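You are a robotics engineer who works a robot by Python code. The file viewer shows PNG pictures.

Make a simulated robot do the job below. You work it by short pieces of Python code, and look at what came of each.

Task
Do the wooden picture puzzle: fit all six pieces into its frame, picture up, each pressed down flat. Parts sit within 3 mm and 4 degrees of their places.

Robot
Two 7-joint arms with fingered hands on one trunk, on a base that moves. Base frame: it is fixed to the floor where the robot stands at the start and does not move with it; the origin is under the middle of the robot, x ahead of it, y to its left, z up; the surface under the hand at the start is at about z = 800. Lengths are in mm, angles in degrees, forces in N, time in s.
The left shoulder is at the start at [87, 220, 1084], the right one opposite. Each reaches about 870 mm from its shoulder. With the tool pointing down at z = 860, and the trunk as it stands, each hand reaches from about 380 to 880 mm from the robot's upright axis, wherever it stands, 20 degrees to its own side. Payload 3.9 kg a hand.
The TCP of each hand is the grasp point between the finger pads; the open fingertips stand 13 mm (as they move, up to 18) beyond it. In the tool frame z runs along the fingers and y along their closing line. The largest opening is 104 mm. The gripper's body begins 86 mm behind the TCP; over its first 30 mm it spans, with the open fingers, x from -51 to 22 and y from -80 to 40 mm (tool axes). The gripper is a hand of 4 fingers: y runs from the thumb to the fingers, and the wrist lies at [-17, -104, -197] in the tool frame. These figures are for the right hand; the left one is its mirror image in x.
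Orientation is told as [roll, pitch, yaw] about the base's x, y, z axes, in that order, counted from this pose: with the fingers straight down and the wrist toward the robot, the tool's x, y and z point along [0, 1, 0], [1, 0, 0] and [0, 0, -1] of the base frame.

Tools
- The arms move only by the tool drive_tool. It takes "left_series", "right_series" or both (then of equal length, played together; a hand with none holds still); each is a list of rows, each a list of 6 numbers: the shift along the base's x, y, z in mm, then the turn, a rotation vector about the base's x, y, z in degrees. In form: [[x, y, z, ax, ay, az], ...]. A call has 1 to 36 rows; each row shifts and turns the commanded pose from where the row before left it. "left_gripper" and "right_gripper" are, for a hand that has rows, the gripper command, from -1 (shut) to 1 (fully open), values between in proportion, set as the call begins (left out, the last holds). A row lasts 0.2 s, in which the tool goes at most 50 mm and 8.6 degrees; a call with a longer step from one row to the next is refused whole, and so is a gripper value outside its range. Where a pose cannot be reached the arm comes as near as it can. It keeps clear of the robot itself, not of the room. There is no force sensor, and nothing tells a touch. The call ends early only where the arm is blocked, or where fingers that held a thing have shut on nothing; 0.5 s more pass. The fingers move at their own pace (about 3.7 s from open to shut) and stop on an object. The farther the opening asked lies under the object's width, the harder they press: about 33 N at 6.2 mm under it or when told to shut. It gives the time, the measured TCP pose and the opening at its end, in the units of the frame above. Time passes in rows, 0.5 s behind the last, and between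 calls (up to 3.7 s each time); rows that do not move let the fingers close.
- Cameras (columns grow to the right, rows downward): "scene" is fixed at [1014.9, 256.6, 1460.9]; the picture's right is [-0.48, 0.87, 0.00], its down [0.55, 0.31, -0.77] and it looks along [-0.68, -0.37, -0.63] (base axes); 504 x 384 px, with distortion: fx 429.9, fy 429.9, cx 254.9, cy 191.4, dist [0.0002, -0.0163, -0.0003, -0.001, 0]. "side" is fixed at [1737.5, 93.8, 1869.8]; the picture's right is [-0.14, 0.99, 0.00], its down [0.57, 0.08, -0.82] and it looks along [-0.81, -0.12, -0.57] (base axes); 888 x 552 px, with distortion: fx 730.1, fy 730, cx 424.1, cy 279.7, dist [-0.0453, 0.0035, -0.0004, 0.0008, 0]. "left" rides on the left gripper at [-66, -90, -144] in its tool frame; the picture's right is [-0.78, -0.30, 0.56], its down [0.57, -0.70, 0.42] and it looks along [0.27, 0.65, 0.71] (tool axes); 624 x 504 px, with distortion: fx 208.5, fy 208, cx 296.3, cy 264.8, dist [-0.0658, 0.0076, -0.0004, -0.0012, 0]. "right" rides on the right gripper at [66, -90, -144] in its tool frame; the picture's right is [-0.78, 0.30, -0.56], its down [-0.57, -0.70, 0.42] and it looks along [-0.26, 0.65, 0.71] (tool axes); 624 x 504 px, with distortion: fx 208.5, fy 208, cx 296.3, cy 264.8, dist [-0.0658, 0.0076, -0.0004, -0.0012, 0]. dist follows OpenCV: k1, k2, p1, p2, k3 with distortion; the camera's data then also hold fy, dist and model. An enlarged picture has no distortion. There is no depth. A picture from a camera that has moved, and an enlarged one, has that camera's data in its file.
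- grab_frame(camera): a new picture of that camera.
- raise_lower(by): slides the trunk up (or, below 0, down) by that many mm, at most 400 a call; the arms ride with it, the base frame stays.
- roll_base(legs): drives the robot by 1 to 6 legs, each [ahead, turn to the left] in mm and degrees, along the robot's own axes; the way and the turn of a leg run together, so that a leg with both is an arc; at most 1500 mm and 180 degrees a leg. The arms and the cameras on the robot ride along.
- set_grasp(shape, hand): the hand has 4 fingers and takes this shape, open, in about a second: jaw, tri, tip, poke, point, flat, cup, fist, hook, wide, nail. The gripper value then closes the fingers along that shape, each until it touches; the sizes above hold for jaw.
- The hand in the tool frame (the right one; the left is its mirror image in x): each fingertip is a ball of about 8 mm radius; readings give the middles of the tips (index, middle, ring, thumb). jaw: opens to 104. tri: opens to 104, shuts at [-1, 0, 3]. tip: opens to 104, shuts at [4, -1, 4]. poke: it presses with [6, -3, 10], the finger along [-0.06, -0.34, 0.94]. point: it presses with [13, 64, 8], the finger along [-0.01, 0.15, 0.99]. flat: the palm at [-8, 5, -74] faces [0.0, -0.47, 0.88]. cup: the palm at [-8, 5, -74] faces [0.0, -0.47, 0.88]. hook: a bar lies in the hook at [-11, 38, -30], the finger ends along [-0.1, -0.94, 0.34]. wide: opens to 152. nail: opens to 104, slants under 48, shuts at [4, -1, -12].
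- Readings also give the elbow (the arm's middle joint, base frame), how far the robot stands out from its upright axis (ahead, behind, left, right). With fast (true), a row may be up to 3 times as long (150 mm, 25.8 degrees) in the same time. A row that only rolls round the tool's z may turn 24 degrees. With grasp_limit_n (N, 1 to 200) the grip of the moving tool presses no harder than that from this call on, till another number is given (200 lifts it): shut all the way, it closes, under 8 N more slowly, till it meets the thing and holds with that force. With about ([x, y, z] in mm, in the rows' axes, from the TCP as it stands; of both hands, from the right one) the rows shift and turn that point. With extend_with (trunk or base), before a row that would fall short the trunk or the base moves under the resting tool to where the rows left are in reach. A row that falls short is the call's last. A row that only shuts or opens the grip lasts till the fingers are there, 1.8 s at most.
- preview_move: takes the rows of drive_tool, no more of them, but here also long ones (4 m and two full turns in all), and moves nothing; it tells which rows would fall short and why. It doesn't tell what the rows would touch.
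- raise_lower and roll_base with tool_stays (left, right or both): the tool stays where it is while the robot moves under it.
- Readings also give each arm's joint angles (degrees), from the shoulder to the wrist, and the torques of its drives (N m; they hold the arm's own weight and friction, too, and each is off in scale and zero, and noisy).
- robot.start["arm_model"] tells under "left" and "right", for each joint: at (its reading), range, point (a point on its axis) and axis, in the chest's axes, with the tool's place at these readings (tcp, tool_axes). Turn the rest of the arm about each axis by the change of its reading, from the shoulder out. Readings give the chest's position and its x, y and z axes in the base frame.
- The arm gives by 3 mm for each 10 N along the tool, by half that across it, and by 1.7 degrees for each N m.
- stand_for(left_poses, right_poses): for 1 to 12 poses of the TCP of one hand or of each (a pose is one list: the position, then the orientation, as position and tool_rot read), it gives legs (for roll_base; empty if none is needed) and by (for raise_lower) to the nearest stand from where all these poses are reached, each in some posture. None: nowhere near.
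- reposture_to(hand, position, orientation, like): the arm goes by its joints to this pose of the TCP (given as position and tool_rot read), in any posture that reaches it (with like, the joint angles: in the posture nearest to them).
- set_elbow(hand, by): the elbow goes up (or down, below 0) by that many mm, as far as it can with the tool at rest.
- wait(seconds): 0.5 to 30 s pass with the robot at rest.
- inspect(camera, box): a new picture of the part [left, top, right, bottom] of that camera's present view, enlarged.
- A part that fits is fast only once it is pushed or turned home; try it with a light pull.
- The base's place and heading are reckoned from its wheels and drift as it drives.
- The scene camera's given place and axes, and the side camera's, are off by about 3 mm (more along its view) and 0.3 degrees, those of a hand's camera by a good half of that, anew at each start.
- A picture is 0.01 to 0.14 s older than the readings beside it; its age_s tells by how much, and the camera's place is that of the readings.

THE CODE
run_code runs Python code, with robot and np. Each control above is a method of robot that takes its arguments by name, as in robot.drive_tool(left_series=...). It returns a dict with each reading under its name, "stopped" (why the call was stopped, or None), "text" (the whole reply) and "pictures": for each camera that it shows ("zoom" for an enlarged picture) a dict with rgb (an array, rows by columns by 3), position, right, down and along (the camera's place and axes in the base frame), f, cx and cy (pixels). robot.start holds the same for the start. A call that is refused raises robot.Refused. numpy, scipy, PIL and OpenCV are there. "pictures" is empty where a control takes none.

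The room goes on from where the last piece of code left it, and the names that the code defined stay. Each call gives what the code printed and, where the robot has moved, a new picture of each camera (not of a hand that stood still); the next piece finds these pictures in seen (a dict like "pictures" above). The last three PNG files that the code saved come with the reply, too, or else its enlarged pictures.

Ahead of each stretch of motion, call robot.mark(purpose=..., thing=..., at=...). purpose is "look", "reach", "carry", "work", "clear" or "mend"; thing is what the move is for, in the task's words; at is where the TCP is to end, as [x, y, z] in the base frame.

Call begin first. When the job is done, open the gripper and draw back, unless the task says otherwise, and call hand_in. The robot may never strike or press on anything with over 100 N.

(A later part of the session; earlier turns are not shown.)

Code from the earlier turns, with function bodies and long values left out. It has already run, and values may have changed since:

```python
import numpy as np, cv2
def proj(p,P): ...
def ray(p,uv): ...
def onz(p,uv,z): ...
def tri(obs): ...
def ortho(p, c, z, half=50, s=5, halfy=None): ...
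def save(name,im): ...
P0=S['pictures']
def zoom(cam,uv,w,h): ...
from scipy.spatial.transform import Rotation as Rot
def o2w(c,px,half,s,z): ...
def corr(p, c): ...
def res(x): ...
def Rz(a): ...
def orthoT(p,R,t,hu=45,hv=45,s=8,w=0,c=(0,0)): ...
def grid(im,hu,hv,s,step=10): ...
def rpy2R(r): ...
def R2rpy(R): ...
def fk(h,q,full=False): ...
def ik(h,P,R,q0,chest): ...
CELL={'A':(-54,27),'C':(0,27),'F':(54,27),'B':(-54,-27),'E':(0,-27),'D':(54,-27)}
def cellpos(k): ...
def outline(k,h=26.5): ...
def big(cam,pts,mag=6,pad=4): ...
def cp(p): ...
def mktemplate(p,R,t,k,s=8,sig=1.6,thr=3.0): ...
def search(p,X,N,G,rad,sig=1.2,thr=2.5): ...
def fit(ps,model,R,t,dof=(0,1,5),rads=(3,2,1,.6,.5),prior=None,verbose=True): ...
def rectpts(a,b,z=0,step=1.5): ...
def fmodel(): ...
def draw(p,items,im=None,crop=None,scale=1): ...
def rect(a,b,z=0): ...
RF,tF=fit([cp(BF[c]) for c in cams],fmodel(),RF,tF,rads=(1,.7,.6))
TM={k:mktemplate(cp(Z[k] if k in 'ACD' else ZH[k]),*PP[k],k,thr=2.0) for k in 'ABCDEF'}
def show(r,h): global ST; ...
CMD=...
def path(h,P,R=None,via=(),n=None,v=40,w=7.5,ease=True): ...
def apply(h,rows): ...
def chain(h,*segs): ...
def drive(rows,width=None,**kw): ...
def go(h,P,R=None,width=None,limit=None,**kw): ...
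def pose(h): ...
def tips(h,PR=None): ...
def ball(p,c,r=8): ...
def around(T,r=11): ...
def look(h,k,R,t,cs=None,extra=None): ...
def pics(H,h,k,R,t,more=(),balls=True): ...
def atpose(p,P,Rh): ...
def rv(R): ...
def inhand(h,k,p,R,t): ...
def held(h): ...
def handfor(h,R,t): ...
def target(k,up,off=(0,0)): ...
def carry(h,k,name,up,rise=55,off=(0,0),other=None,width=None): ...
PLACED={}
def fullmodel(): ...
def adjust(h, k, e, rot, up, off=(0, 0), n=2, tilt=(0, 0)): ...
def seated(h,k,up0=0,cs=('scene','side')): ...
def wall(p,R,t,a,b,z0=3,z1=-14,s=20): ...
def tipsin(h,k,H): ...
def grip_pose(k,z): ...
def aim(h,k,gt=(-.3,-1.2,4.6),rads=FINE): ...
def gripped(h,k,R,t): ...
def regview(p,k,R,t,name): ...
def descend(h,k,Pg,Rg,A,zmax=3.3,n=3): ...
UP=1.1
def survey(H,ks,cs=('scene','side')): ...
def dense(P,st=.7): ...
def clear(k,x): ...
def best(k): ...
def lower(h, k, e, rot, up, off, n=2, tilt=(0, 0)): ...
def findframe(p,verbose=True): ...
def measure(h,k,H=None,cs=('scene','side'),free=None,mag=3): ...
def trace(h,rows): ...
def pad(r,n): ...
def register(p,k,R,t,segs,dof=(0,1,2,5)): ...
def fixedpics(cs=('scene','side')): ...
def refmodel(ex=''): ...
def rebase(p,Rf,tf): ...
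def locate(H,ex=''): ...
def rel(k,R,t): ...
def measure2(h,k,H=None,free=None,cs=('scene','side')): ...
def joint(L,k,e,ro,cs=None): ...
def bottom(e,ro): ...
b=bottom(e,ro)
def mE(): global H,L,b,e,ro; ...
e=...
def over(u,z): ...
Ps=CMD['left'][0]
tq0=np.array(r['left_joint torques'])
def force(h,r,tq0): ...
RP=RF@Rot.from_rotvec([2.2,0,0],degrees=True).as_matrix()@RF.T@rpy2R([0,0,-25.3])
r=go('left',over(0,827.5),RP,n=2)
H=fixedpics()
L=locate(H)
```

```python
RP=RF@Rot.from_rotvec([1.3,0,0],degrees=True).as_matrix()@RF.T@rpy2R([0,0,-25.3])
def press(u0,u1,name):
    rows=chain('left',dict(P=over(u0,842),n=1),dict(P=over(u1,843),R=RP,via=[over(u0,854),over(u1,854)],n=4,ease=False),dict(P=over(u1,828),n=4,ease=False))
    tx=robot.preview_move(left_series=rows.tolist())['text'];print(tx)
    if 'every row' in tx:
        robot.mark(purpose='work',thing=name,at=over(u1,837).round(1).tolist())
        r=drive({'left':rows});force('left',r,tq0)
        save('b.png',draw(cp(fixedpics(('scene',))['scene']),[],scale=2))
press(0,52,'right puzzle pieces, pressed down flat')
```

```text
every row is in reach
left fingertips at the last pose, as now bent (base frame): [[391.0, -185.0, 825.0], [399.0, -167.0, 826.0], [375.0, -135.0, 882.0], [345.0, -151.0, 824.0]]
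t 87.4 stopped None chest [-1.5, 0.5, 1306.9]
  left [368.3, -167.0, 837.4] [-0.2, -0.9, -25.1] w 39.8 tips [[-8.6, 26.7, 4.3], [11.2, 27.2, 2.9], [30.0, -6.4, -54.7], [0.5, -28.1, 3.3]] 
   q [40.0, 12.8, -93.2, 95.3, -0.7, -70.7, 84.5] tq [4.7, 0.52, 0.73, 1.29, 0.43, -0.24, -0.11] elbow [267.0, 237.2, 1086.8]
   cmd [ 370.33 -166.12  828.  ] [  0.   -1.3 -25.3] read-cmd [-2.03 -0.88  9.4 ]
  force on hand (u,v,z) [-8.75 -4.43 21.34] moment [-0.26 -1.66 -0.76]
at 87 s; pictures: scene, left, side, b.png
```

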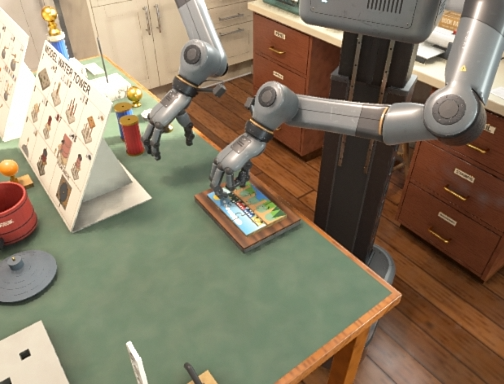

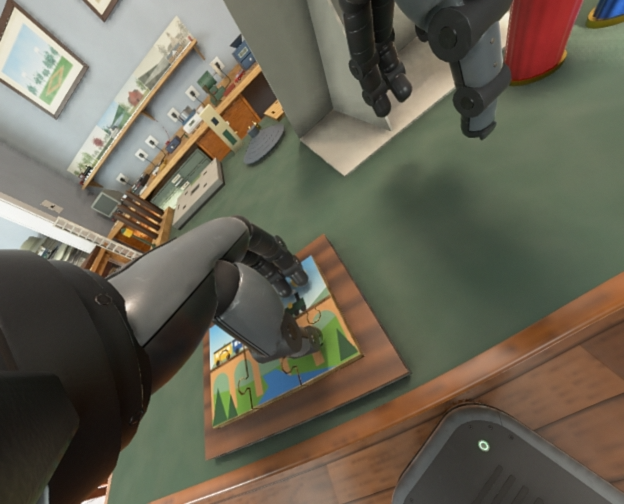

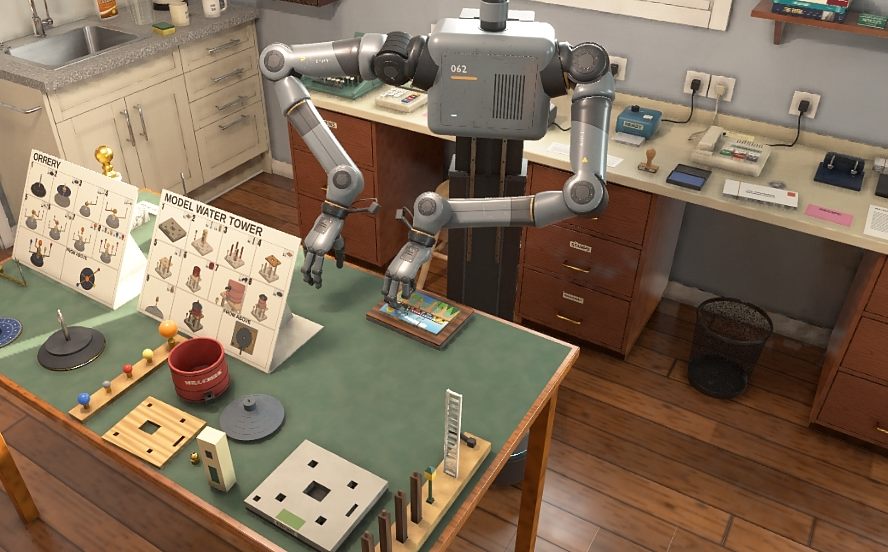

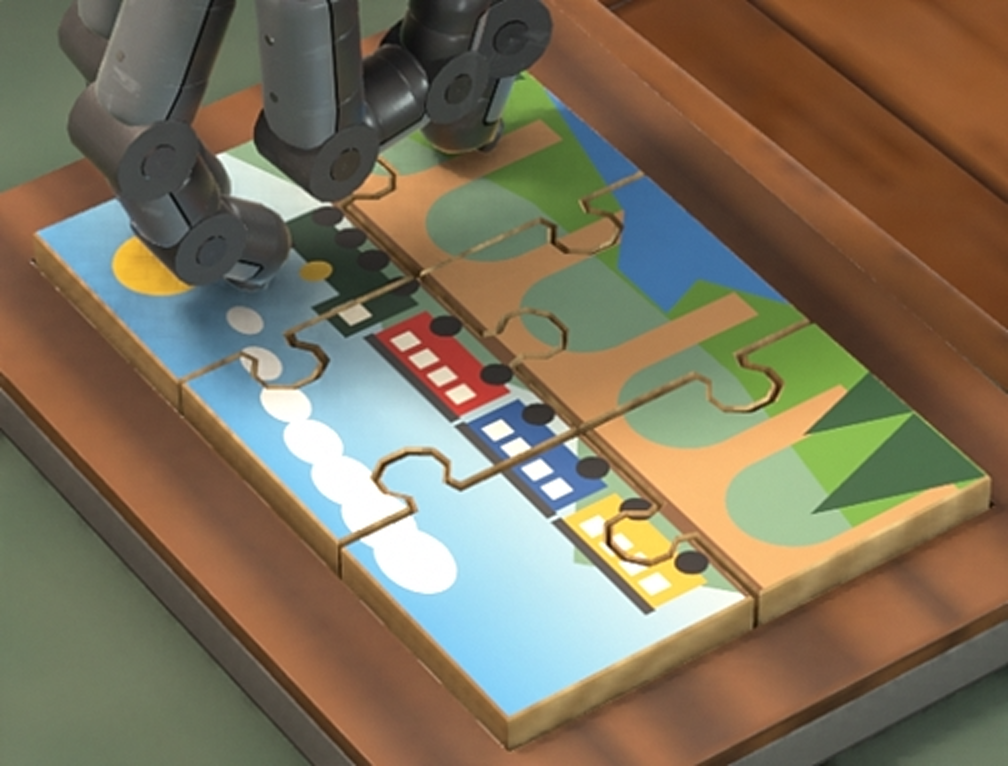

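```python
RP=RF@Rot.from_rotvec([1.1,0,0],degrees=True).as_matrix()@RF.T@rpy2R([0,0,-25.3])
press(52,-54,'left puzzle pieces, pressed down flat')
```

```text
every row is in reach
left fingertips at the last pose, as now bent (base frame): [[436.0, -89.0, 824.0], [444.0, -71.0, 825.0], [420.0, -39.0, 882.0], [389.0, -57.0, 824.0]]
t 89.5 stopped None chest [-2.7, -0.4, 1305.7]
  left [414.8, -71.5, 837.2] [0.1, -1.2, -25.1] w 39.7 tips [[-8.6, 26.7, 4.3], [11.2, 27.2, 2.9], [30.0, -6.4, -54.7], [1.3, -29.0, 3.0]] 
   q [39.7, 30.5, -90.3, 105.1, 0.0, -63.0, 81.3] tq [4.45, 1.96, 1.28, 2.02, 0.48, -0.07, -0.01] elbow [268.0, 322.6, 1109.9]
   cmd [415.34 -70.15 828.  ] [  0.   -1.1 -25.3] read-cmd [-0.54 -1.35  9.2 ]
  force on hand (u,v,z) [ 1.81 -1.06 16.46] moment [-0.15  0.57  0.4 ]
at 89 s; pictures: scene, left, side, b.png
```

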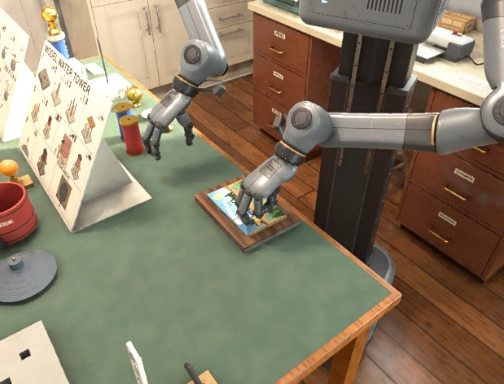

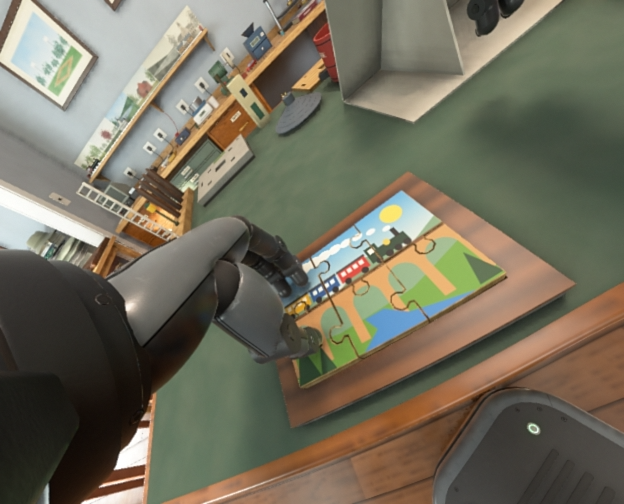

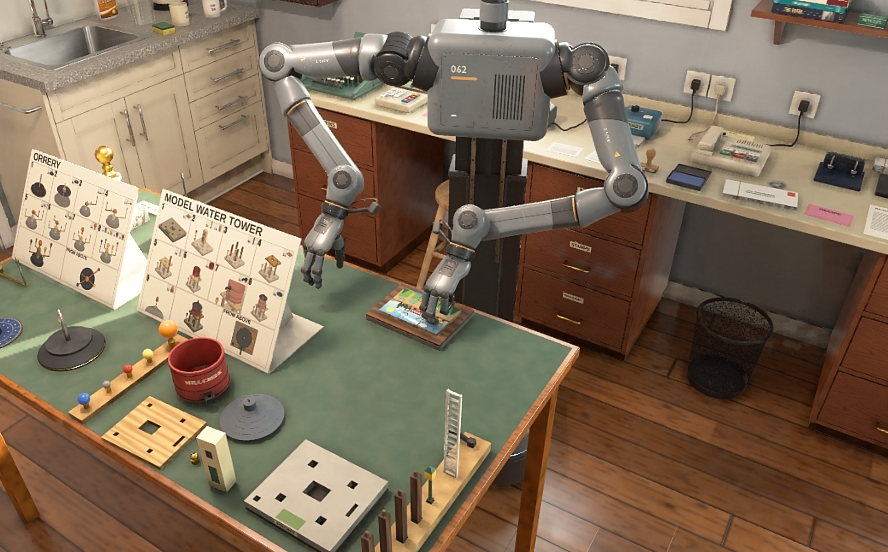

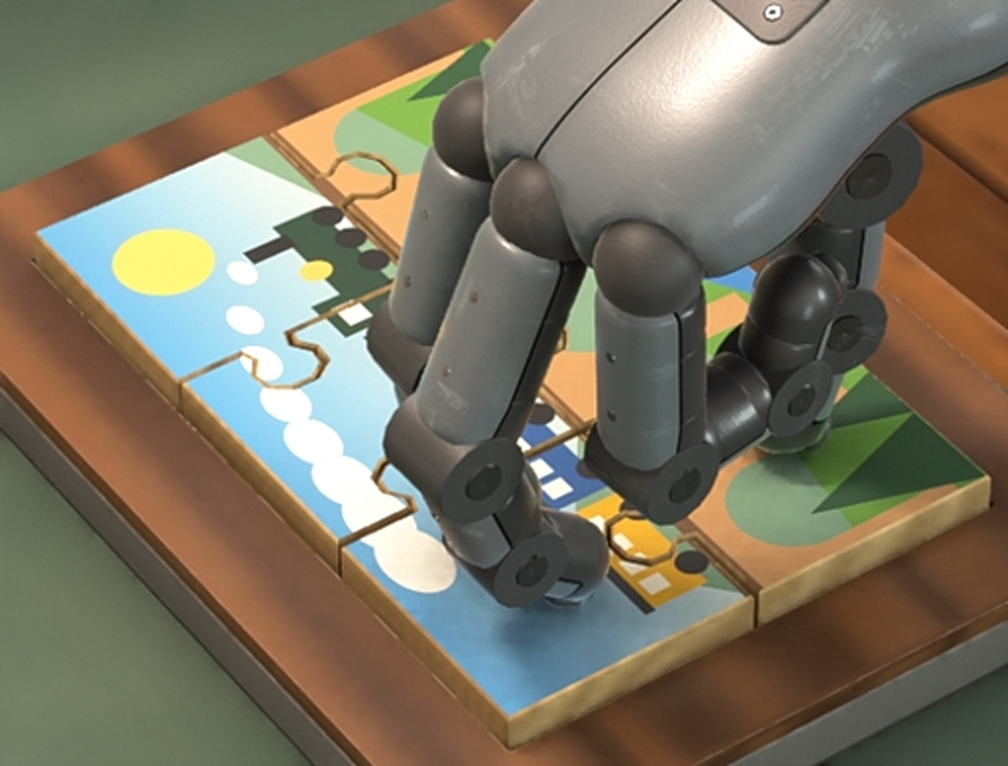

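```python
PK=np.array([455,100,940.])
robot.mark(purpose='clear',thing='puzzle',at=PK.tolist())
r=go('left',over(-54,852),n=1)
rows=path('left',PK,via=[over(-54,900)],v=38);tx=robot.preview_move(left_series=rows.tolist())['text'];print(tx)
if 'every row' in tx: r=drive({'left':rows},{'left':104})
H=fixedpics();H['left']=big('left',rect(104,77,0)@RF.T+tF,mag=4);L=locate(H)
print('frame moved by',L['scene'][2]-tF)
for j in 'ACFBED':
    print(j,*rel(j,*fit([L[c][0] for c in L],TM[j],RF@PLACED[j][0],tF+RF@PLACED[j][1],dof=range(6),rads=(1.5,1,.6,.4),verbose=False)))
save('a.png',orthoT(L['left'][0],RF,tF,112,85,5,w=7.1));save('b.png',draw(cp(H['scene']),[],scale=2))
now=robot.grab_frame(camera='side')['pictures']['side']['rgb'];save('c.png',np.clip(cv2.absdiff(now,P0['side']['rgb']).astype(int)*3,0,255).astype(np.uint8))
```

```text
t 90.1 stopped None chest [0.6, -1.0, 1306.4]
  left [415.8, -69.7, 850.6] [0.2, -1.1, -25.1] w 39.0 tips [[-8.6, 26.7, 4.3], [11.2, 27.2, 2.9], [30.0, -6.4, -54.7], [-0.5, -27.7, 3.5]] 
   q [40.1, 31.5, -89.3, 108.0, 0.8, -65.1, 80.4] tq [8.74, 0.45, 6.43, 6.18, -1.47, 0.26, 0.17] elbow [269.0, 327.4, 1112.3]
   cmd [415.34 -70.15 852.  ] [  0.   -1.1 -25.3] read-cmd [ 0.46  0.45 -1.4 ]
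every row is in reach
left fingertips at the last pose, as now bent (base frame): [[475.0, 81.0, 936.0], [484.0, 100.0, 937.0], [460.0, 132.0, 994.0], [429.0, 112.0, 936.0]]
t 91.9 stopped None chest [0.8, -1.0, 1306.4]
  left [452.5, 101.8, 938.6] [0.1, -1.5, -25.1] w 102.7 tips [[-12.0, 57.4, 2.8], [11.8, 59.1, 3.6], [30.0, -6.4, -54.7], [0.4, -60.1, 1.2]] 
   q [40.3, 69.1, -79.8, 131.5, 13.3, -51.7, 71.4] tq [9.13, 5.27, 7.2, 4.92, -1.2, 0.27, 0.12] elbow [220.0, 463.3, 1232.9]
   cmd [455. 100. 940.] [  0.   -1.1 -25.3] read-cmd [-2.5  1.8 -1.4]
  fit n [3011] inl 0.99 med px 0.18
   left puzzle seen off by [ 0.08 -2.77  0.79] [ 0.25  0.27 -0.09]
frame moved by [-0.13  0.29  0.  ]
A [0.05 0.33 1.1 ] [-0.04 -0.04 -0.28]
C [ 0.72 -0.06  1.13] [ 0.   -0.04 -0.04]
F [0.52 0.2  1.14] [ 0.12 -0.07 -0.21]
B [-0.02 -0.01  1.18] [-0.08  0.01  0.03]
E [0.53 0.25 1.16] [ 0.05 -0.07 -0.31]
D [0.17 0.23 1.09] [ 0.09 -0.12  0.56]
at 92 s; pictures: scene, left, side, a.png, b.png, c.png
```

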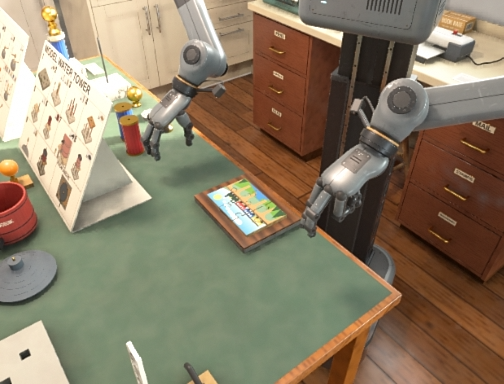

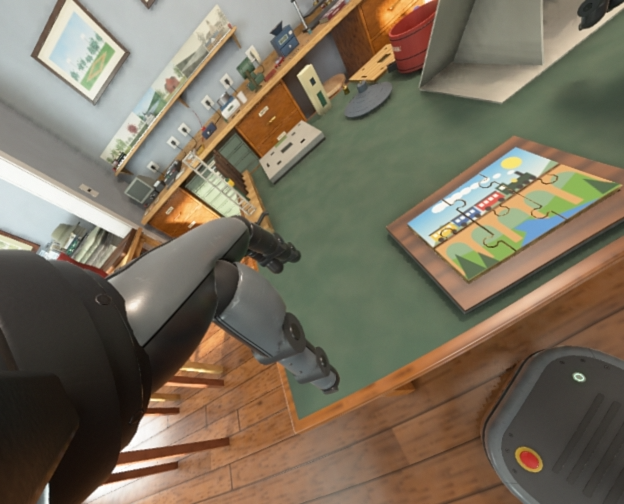

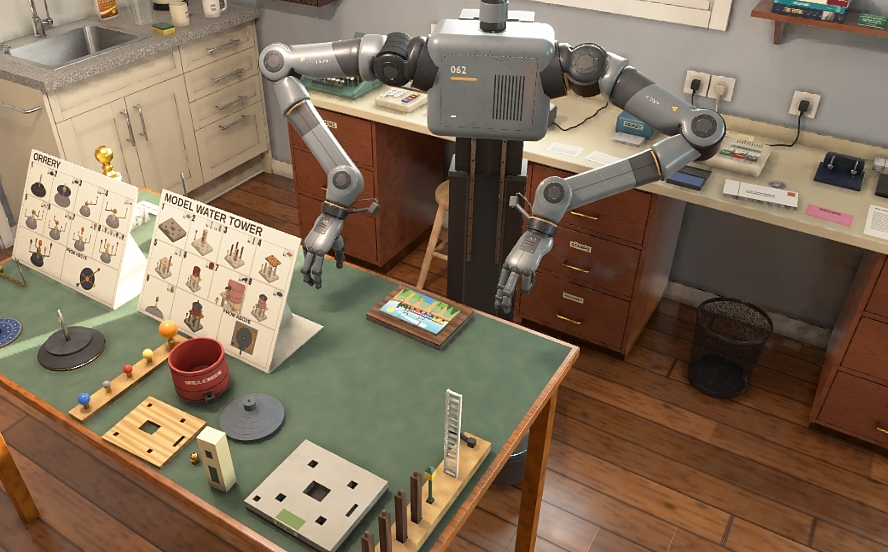

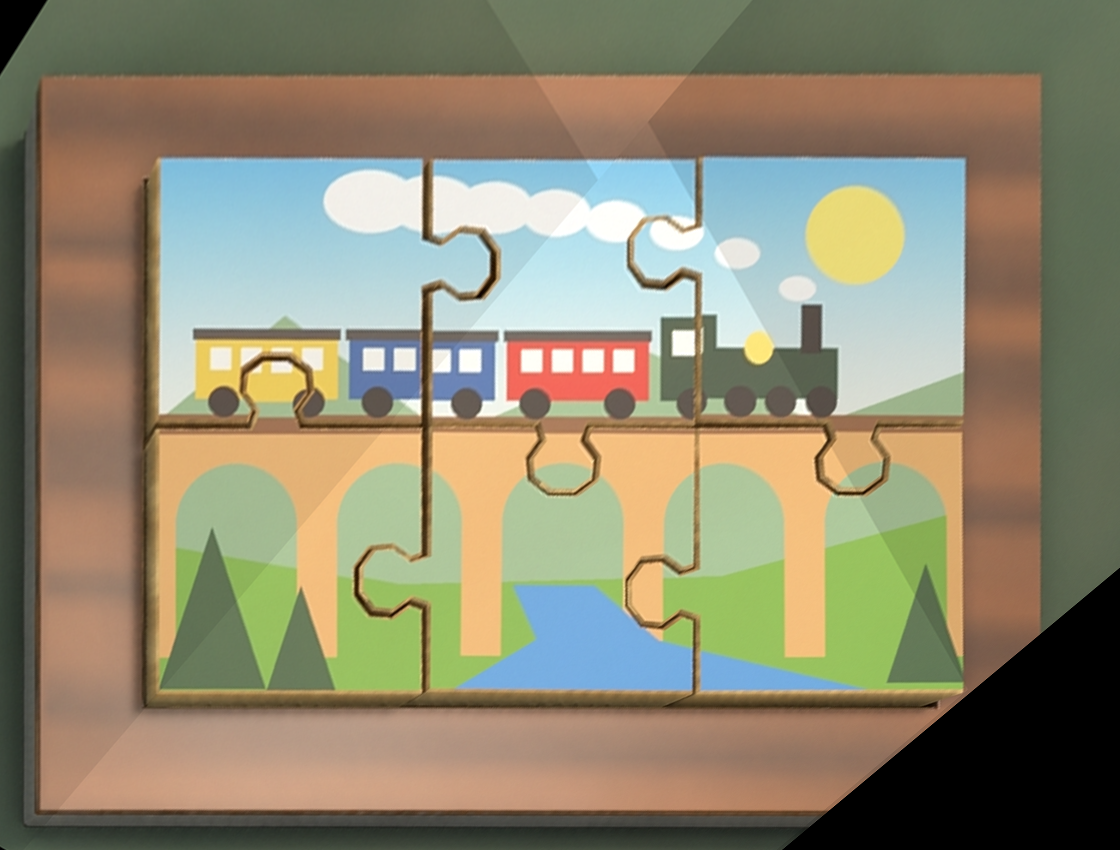

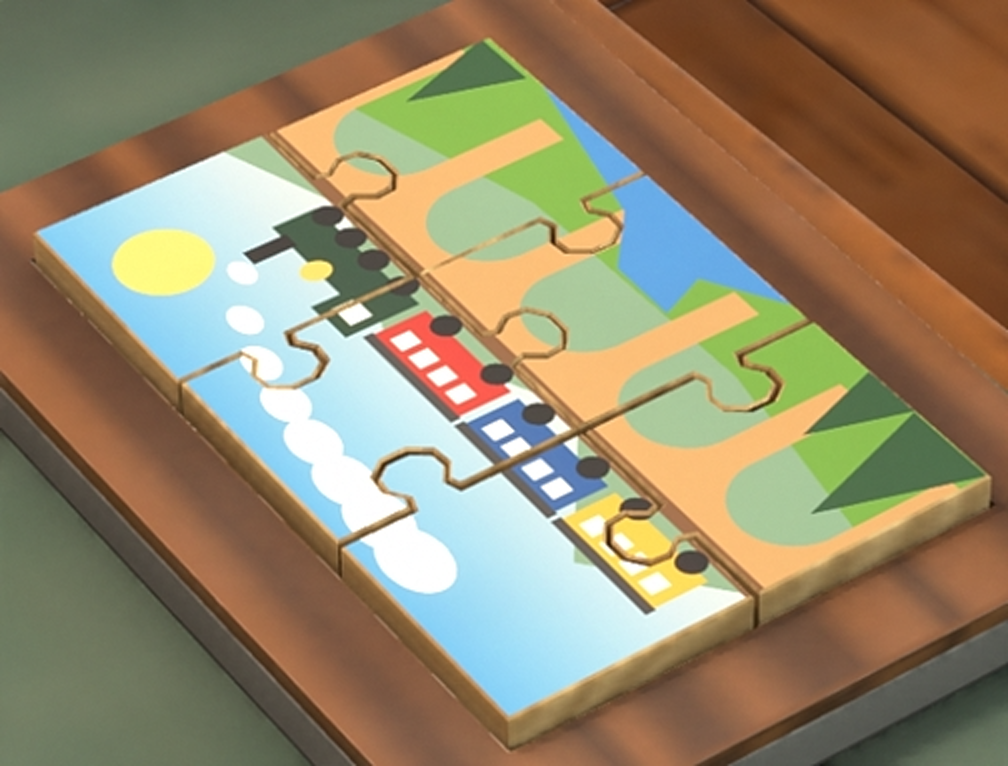

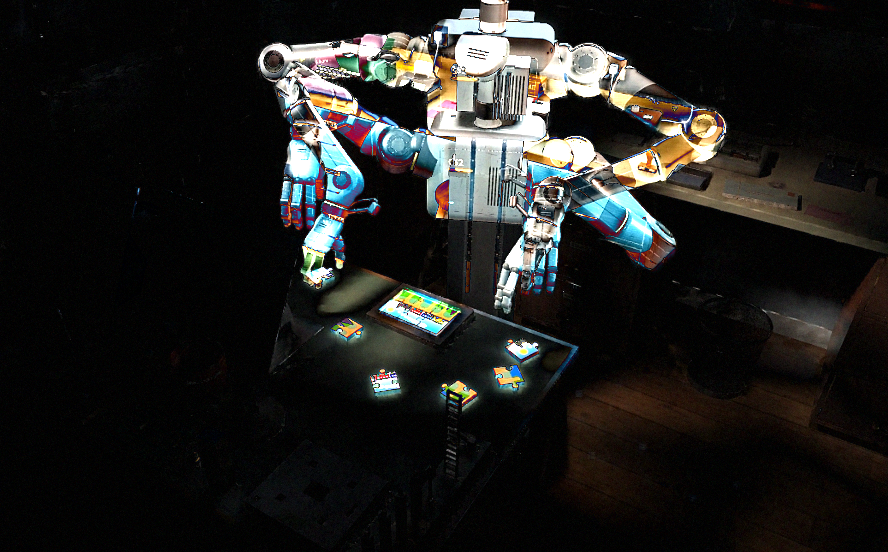

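Request:
hand_in()

```text
Handed in.
```

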